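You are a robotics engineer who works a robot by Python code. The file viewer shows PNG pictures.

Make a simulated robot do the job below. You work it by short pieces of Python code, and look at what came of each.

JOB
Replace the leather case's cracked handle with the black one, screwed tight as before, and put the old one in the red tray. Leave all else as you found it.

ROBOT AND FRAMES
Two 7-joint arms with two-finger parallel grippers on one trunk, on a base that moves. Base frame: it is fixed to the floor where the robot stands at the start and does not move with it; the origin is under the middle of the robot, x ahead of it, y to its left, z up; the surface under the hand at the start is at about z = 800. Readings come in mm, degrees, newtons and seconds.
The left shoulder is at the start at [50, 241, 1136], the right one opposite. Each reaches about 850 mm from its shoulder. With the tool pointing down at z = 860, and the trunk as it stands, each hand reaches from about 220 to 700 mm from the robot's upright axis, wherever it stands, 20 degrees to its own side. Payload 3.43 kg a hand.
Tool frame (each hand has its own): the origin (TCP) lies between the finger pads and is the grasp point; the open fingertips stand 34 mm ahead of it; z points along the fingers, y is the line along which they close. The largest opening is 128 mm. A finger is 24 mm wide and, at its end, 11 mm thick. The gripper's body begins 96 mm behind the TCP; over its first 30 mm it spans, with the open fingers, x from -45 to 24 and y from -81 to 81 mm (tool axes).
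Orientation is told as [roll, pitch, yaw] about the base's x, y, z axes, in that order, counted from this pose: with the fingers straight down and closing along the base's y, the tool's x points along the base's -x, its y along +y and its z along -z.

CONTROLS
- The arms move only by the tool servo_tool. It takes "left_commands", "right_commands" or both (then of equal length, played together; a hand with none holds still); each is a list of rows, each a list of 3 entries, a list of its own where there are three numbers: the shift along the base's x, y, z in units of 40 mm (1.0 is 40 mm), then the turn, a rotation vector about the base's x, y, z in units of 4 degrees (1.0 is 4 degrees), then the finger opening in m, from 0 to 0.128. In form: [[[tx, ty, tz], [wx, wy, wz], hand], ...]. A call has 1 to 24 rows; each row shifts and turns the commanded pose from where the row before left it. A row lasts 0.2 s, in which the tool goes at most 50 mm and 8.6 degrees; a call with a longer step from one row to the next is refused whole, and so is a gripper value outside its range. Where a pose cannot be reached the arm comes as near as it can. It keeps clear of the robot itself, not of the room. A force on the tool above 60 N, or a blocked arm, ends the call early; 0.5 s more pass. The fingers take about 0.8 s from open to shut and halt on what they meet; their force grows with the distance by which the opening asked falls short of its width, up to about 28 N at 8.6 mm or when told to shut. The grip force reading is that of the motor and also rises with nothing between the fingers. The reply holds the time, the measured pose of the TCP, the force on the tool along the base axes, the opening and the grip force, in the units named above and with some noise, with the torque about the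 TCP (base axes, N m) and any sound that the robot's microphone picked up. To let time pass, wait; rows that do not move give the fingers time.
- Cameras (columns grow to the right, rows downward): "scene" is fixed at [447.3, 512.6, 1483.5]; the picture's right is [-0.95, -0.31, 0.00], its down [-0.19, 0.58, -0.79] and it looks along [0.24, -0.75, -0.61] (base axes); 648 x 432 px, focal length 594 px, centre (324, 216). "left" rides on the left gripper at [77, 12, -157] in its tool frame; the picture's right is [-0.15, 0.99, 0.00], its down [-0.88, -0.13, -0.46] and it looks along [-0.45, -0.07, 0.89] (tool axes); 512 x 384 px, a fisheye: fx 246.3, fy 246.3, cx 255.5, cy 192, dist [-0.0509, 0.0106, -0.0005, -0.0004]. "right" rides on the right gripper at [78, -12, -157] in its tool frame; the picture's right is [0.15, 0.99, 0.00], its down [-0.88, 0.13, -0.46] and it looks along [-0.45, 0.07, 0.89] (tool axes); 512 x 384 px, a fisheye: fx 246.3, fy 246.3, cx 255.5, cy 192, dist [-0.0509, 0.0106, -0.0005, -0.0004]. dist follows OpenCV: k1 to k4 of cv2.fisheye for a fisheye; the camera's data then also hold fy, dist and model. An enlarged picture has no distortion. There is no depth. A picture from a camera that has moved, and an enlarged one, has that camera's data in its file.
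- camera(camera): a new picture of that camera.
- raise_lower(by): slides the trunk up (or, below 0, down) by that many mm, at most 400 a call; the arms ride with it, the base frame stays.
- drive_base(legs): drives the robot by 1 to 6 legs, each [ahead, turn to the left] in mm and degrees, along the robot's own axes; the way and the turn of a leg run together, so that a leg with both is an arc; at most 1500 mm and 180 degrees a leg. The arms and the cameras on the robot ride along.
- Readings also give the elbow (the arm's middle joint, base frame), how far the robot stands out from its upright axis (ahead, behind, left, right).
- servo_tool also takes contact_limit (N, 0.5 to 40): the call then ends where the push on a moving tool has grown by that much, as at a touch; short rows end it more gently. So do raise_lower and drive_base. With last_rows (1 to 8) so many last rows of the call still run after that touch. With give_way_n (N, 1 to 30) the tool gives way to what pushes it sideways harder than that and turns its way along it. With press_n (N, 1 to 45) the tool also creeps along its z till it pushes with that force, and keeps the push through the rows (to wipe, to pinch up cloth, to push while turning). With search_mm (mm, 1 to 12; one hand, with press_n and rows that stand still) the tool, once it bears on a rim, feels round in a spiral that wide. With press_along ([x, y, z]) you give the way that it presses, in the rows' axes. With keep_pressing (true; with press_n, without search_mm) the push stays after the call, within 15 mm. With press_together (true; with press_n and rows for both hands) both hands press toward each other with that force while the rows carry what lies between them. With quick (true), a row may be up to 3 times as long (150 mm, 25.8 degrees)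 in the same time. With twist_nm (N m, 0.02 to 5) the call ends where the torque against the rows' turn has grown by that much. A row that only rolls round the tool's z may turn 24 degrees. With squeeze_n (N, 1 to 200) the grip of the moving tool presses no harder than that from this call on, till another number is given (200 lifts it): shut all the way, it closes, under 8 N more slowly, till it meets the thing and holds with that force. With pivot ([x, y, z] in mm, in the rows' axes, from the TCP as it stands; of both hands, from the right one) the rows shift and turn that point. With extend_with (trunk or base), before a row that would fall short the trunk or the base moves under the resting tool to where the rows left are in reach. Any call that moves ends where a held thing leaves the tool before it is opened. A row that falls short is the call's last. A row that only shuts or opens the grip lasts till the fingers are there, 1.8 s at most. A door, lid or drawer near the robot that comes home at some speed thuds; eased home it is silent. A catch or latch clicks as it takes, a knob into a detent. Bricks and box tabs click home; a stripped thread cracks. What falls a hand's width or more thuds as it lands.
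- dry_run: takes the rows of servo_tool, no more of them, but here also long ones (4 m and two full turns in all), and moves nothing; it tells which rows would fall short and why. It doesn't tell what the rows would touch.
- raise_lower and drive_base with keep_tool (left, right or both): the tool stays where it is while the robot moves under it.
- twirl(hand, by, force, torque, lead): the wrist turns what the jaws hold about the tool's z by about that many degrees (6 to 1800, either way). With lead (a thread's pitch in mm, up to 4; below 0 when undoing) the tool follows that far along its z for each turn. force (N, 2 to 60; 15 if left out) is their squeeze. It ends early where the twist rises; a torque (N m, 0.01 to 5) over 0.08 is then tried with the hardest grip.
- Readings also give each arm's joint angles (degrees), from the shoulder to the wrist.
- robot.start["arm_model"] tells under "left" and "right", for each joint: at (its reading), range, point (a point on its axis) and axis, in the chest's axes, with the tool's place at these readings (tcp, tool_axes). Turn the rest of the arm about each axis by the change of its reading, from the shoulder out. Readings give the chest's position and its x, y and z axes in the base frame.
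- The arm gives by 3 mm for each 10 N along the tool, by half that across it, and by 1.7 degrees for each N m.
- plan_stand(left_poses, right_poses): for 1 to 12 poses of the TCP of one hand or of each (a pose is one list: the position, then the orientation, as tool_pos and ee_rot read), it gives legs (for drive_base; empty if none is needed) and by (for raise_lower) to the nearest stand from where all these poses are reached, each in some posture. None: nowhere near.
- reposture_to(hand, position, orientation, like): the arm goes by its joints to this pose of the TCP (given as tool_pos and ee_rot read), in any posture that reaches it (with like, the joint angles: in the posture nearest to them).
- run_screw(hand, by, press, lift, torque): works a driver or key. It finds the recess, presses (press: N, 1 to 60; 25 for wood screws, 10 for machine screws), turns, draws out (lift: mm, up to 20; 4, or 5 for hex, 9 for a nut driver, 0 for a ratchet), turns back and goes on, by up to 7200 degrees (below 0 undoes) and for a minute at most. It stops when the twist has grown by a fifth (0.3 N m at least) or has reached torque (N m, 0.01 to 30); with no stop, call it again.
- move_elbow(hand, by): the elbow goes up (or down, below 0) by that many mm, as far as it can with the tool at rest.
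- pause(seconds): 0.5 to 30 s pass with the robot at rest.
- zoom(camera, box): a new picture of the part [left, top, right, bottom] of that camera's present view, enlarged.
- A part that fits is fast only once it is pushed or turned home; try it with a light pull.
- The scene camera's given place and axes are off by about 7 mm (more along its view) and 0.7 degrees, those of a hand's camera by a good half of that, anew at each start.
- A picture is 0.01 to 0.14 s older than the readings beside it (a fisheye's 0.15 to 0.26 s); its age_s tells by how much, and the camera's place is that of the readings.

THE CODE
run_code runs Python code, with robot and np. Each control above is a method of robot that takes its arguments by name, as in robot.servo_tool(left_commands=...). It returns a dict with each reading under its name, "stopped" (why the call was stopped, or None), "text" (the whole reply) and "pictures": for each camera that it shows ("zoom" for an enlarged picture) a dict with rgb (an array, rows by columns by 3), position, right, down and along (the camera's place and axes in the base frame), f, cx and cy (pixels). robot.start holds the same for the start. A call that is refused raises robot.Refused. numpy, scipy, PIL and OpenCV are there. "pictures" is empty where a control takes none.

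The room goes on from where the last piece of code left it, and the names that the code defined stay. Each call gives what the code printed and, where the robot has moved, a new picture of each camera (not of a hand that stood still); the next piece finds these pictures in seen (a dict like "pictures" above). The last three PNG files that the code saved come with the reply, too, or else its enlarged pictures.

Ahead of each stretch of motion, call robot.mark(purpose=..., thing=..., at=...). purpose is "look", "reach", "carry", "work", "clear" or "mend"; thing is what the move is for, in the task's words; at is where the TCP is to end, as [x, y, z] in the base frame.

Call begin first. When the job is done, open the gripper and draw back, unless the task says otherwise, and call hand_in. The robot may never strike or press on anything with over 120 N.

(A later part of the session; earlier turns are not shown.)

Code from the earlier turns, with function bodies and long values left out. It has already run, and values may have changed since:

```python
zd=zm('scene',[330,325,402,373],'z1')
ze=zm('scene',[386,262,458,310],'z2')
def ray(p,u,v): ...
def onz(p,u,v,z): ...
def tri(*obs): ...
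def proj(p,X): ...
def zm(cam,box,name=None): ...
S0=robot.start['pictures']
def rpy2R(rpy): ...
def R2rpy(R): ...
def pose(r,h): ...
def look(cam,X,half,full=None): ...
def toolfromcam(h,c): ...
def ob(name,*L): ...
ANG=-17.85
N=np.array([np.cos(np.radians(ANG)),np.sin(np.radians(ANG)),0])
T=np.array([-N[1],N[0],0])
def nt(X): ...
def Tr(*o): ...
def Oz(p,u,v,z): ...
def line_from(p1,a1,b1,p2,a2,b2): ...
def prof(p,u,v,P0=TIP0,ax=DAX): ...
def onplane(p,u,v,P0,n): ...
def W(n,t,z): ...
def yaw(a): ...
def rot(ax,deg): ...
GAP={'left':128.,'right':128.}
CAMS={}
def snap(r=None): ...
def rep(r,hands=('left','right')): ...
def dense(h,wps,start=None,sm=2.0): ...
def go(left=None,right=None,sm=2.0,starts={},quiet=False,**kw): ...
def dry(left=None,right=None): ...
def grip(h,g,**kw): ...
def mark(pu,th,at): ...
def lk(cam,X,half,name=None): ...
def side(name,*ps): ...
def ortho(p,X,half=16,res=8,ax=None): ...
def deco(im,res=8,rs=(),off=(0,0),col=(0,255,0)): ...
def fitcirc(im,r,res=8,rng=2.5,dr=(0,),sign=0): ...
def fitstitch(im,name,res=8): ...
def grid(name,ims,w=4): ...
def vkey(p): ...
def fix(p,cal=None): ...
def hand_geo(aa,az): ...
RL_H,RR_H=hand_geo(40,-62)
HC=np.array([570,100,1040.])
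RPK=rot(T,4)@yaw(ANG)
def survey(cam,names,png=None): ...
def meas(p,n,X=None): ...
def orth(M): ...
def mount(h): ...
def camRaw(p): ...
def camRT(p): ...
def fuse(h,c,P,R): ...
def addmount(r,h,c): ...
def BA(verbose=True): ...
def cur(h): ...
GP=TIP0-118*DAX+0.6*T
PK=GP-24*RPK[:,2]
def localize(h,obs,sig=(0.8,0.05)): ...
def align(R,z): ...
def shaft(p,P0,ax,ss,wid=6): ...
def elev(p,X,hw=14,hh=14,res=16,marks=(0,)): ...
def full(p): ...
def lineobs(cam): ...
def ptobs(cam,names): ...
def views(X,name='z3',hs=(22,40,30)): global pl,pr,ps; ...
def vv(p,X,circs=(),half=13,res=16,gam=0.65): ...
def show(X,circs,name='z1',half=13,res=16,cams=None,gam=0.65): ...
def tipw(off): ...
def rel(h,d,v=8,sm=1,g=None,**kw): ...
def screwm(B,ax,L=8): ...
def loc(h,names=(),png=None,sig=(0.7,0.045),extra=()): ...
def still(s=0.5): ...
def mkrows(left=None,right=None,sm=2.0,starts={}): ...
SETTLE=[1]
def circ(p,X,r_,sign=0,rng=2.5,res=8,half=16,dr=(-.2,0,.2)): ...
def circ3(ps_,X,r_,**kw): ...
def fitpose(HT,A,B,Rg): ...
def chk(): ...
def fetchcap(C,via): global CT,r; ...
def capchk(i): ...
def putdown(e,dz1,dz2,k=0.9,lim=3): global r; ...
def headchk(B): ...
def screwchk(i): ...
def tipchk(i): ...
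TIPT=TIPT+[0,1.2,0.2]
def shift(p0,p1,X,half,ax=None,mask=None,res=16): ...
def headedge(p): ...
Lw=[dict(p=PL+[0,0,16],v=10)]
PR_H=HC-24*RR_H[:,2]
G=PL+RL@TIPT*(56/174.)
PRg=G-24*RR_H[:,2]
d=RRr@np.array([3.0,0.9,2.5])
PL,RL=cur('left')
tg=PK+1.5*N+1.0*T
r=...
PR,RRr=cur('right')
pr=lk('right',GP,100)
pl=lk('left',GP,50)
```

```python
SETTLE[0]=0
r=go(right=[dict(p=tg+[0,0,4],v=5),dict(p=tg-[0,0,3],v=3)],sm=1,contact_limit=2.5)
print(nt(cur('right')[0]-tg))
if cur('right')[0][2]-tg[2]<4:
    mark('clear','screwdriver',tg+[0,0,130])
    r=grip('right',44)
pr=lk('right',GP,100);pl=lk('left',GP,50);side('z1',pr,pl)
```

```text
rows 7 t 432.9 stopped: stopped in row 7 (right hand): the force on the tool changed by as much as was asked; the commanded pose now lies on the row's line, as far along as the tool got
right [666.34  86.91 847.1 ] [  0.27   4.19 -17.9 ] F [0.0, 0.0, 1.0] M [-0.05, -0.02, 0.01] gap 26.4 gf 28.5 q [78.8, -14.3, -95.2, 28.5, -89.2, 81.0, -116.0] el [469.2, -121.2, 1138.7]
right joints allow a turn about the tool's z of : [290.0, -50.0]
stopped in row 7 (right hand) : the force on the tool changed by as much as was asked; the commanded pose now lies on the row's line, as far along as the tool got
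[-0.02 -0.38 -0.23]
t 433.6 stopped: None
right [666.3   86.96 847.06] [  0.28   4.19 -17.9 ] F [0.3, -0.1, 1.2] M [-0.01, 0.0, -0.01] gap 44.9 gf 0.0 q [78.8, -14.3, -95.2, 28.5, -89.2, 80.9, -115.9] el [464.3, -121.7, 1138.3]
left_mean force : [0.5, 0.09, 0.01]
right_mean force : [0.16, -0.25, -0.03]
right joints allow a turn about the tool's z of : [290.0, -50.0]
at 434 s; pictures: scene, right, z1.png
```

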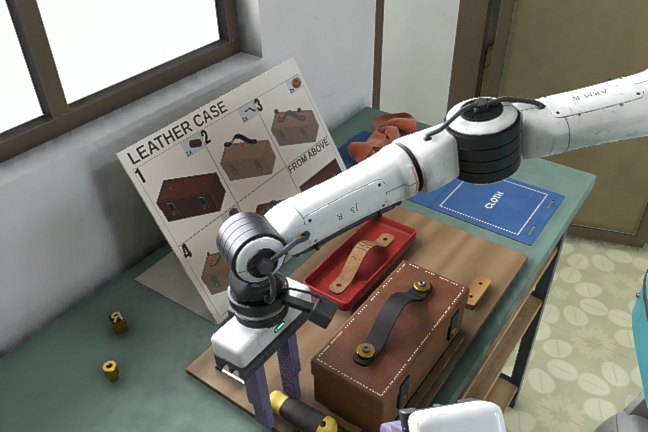

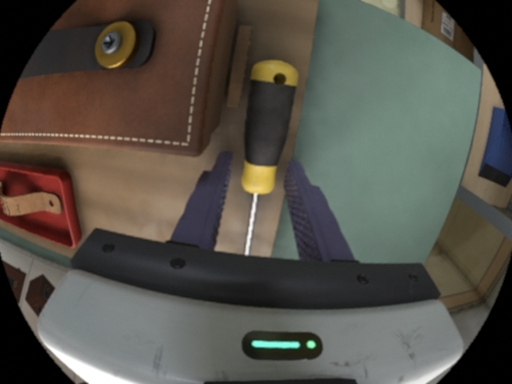

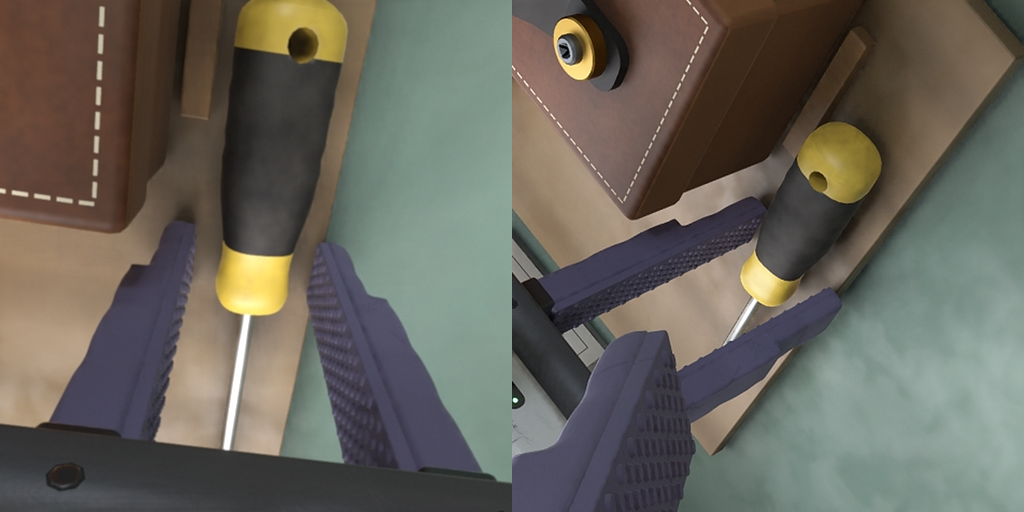

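```python
PR,RRr=cur('right');END=np.array([570,-200,1100.])
mark('clear','screwdriver',END)
SETTLE[0]=1
r=go(right=[dict(p=PR+[0,0,45],v=22),dict(p=PR+[-4,-6,140]),dict(p=END,R=yaw(ANG),g=80)])
side('z1',S0['scene'],CAMS['scene'])
side('z2',np.vstack([np.hstack([zd['rgb'],zm('scene',[330,325,402,373])['rgb']]),np.hstack([ze['rgb'],zm('scene',[386,262,458,310])['rgb']])]))
zm('scene',[200,200,520,432],'z3');
```

```text
rows 16 t 437.0 stopped: None
right [ 571.   -199.55 1100.34] [ -0.09   0.07 -17.51] F [0.4, 0.0, -0.8] M [0.02, 0.02, 0.01] gap 79.6 gf 0.0 q [102.7, 48.1, -81.3, 102.2, -77.4, 105.8, -102.9] el [409.2, -436.7, 1250.4]
right joints allow a turn about the tool's z of : [280.0, -70.0]
at 437 s; pictures: scene, right, z1.png, z2.png, z3.png
```

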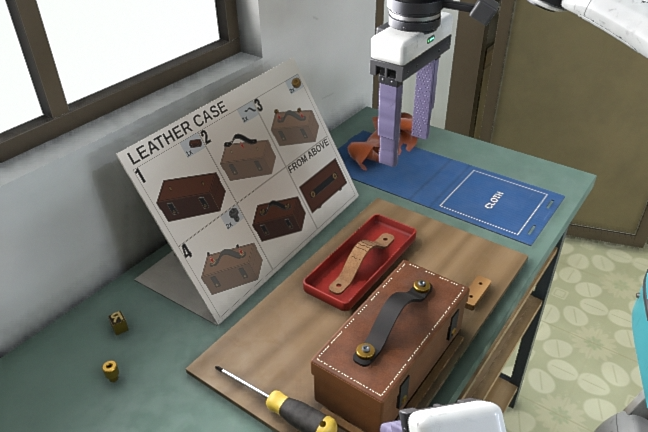

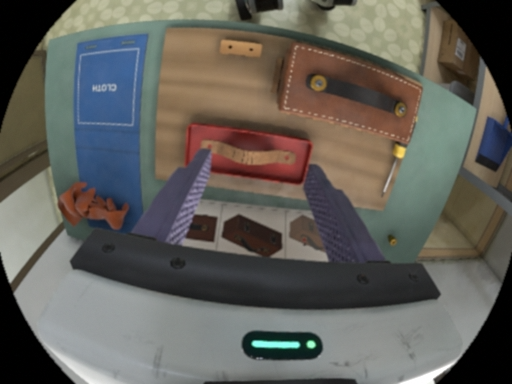

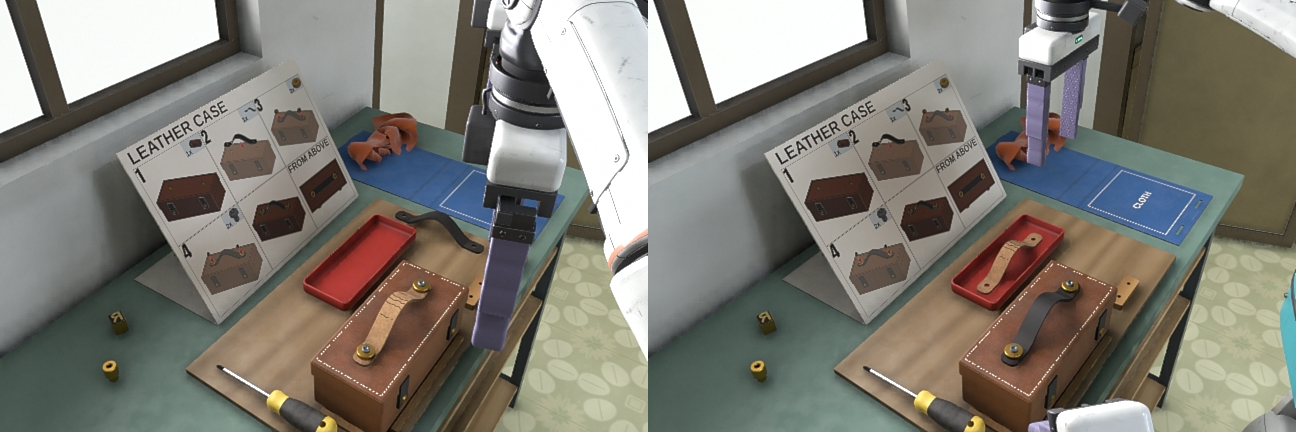

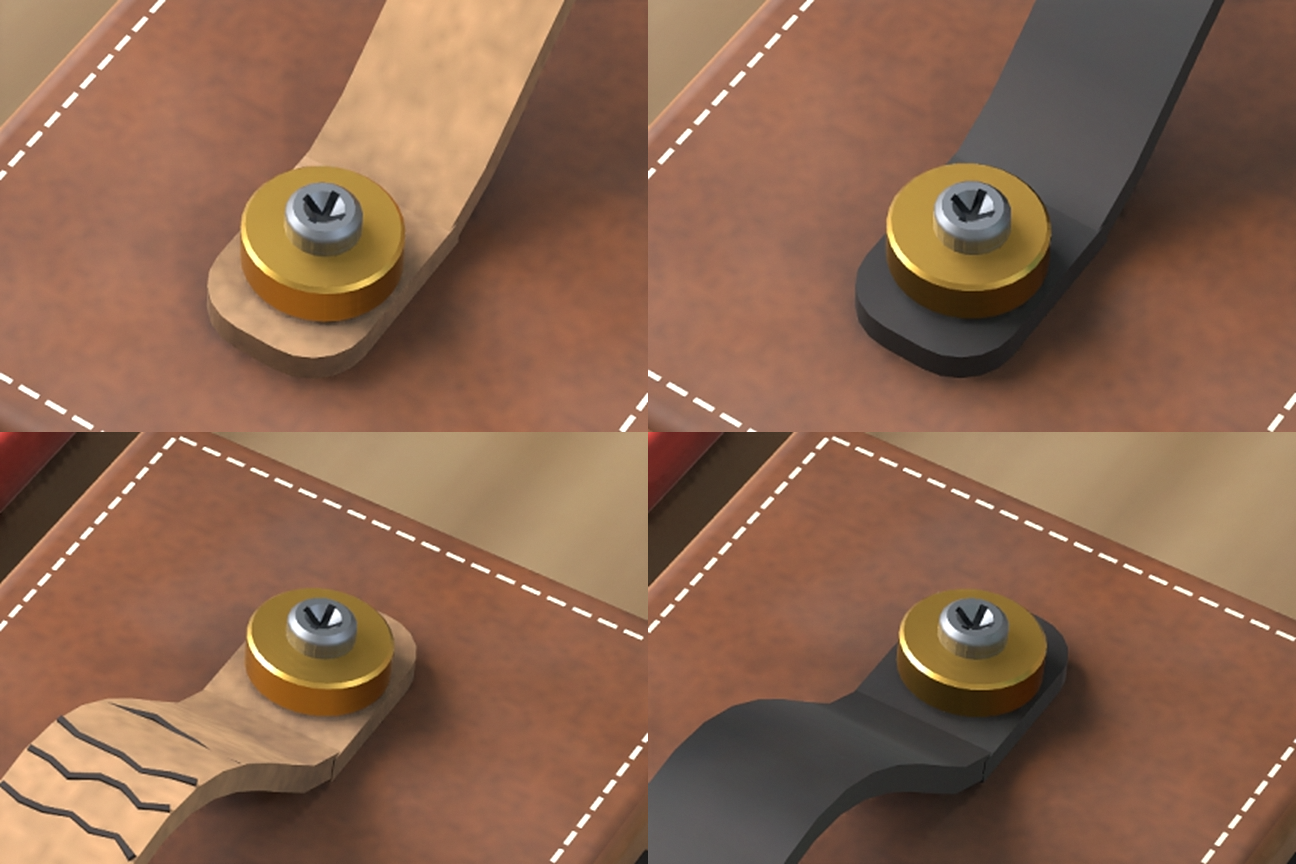

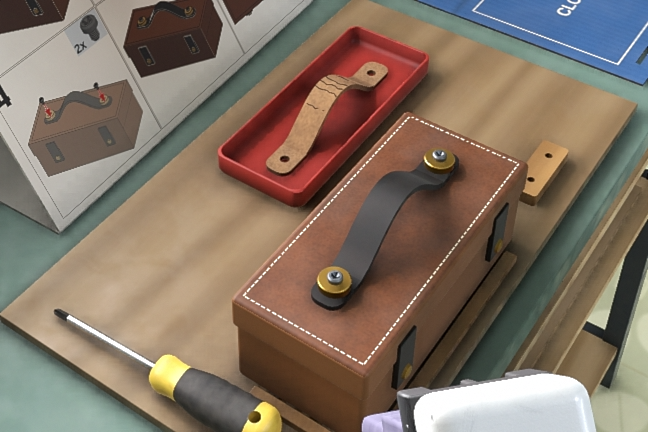

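Request:
hand_in()

```text
Handed in.
```

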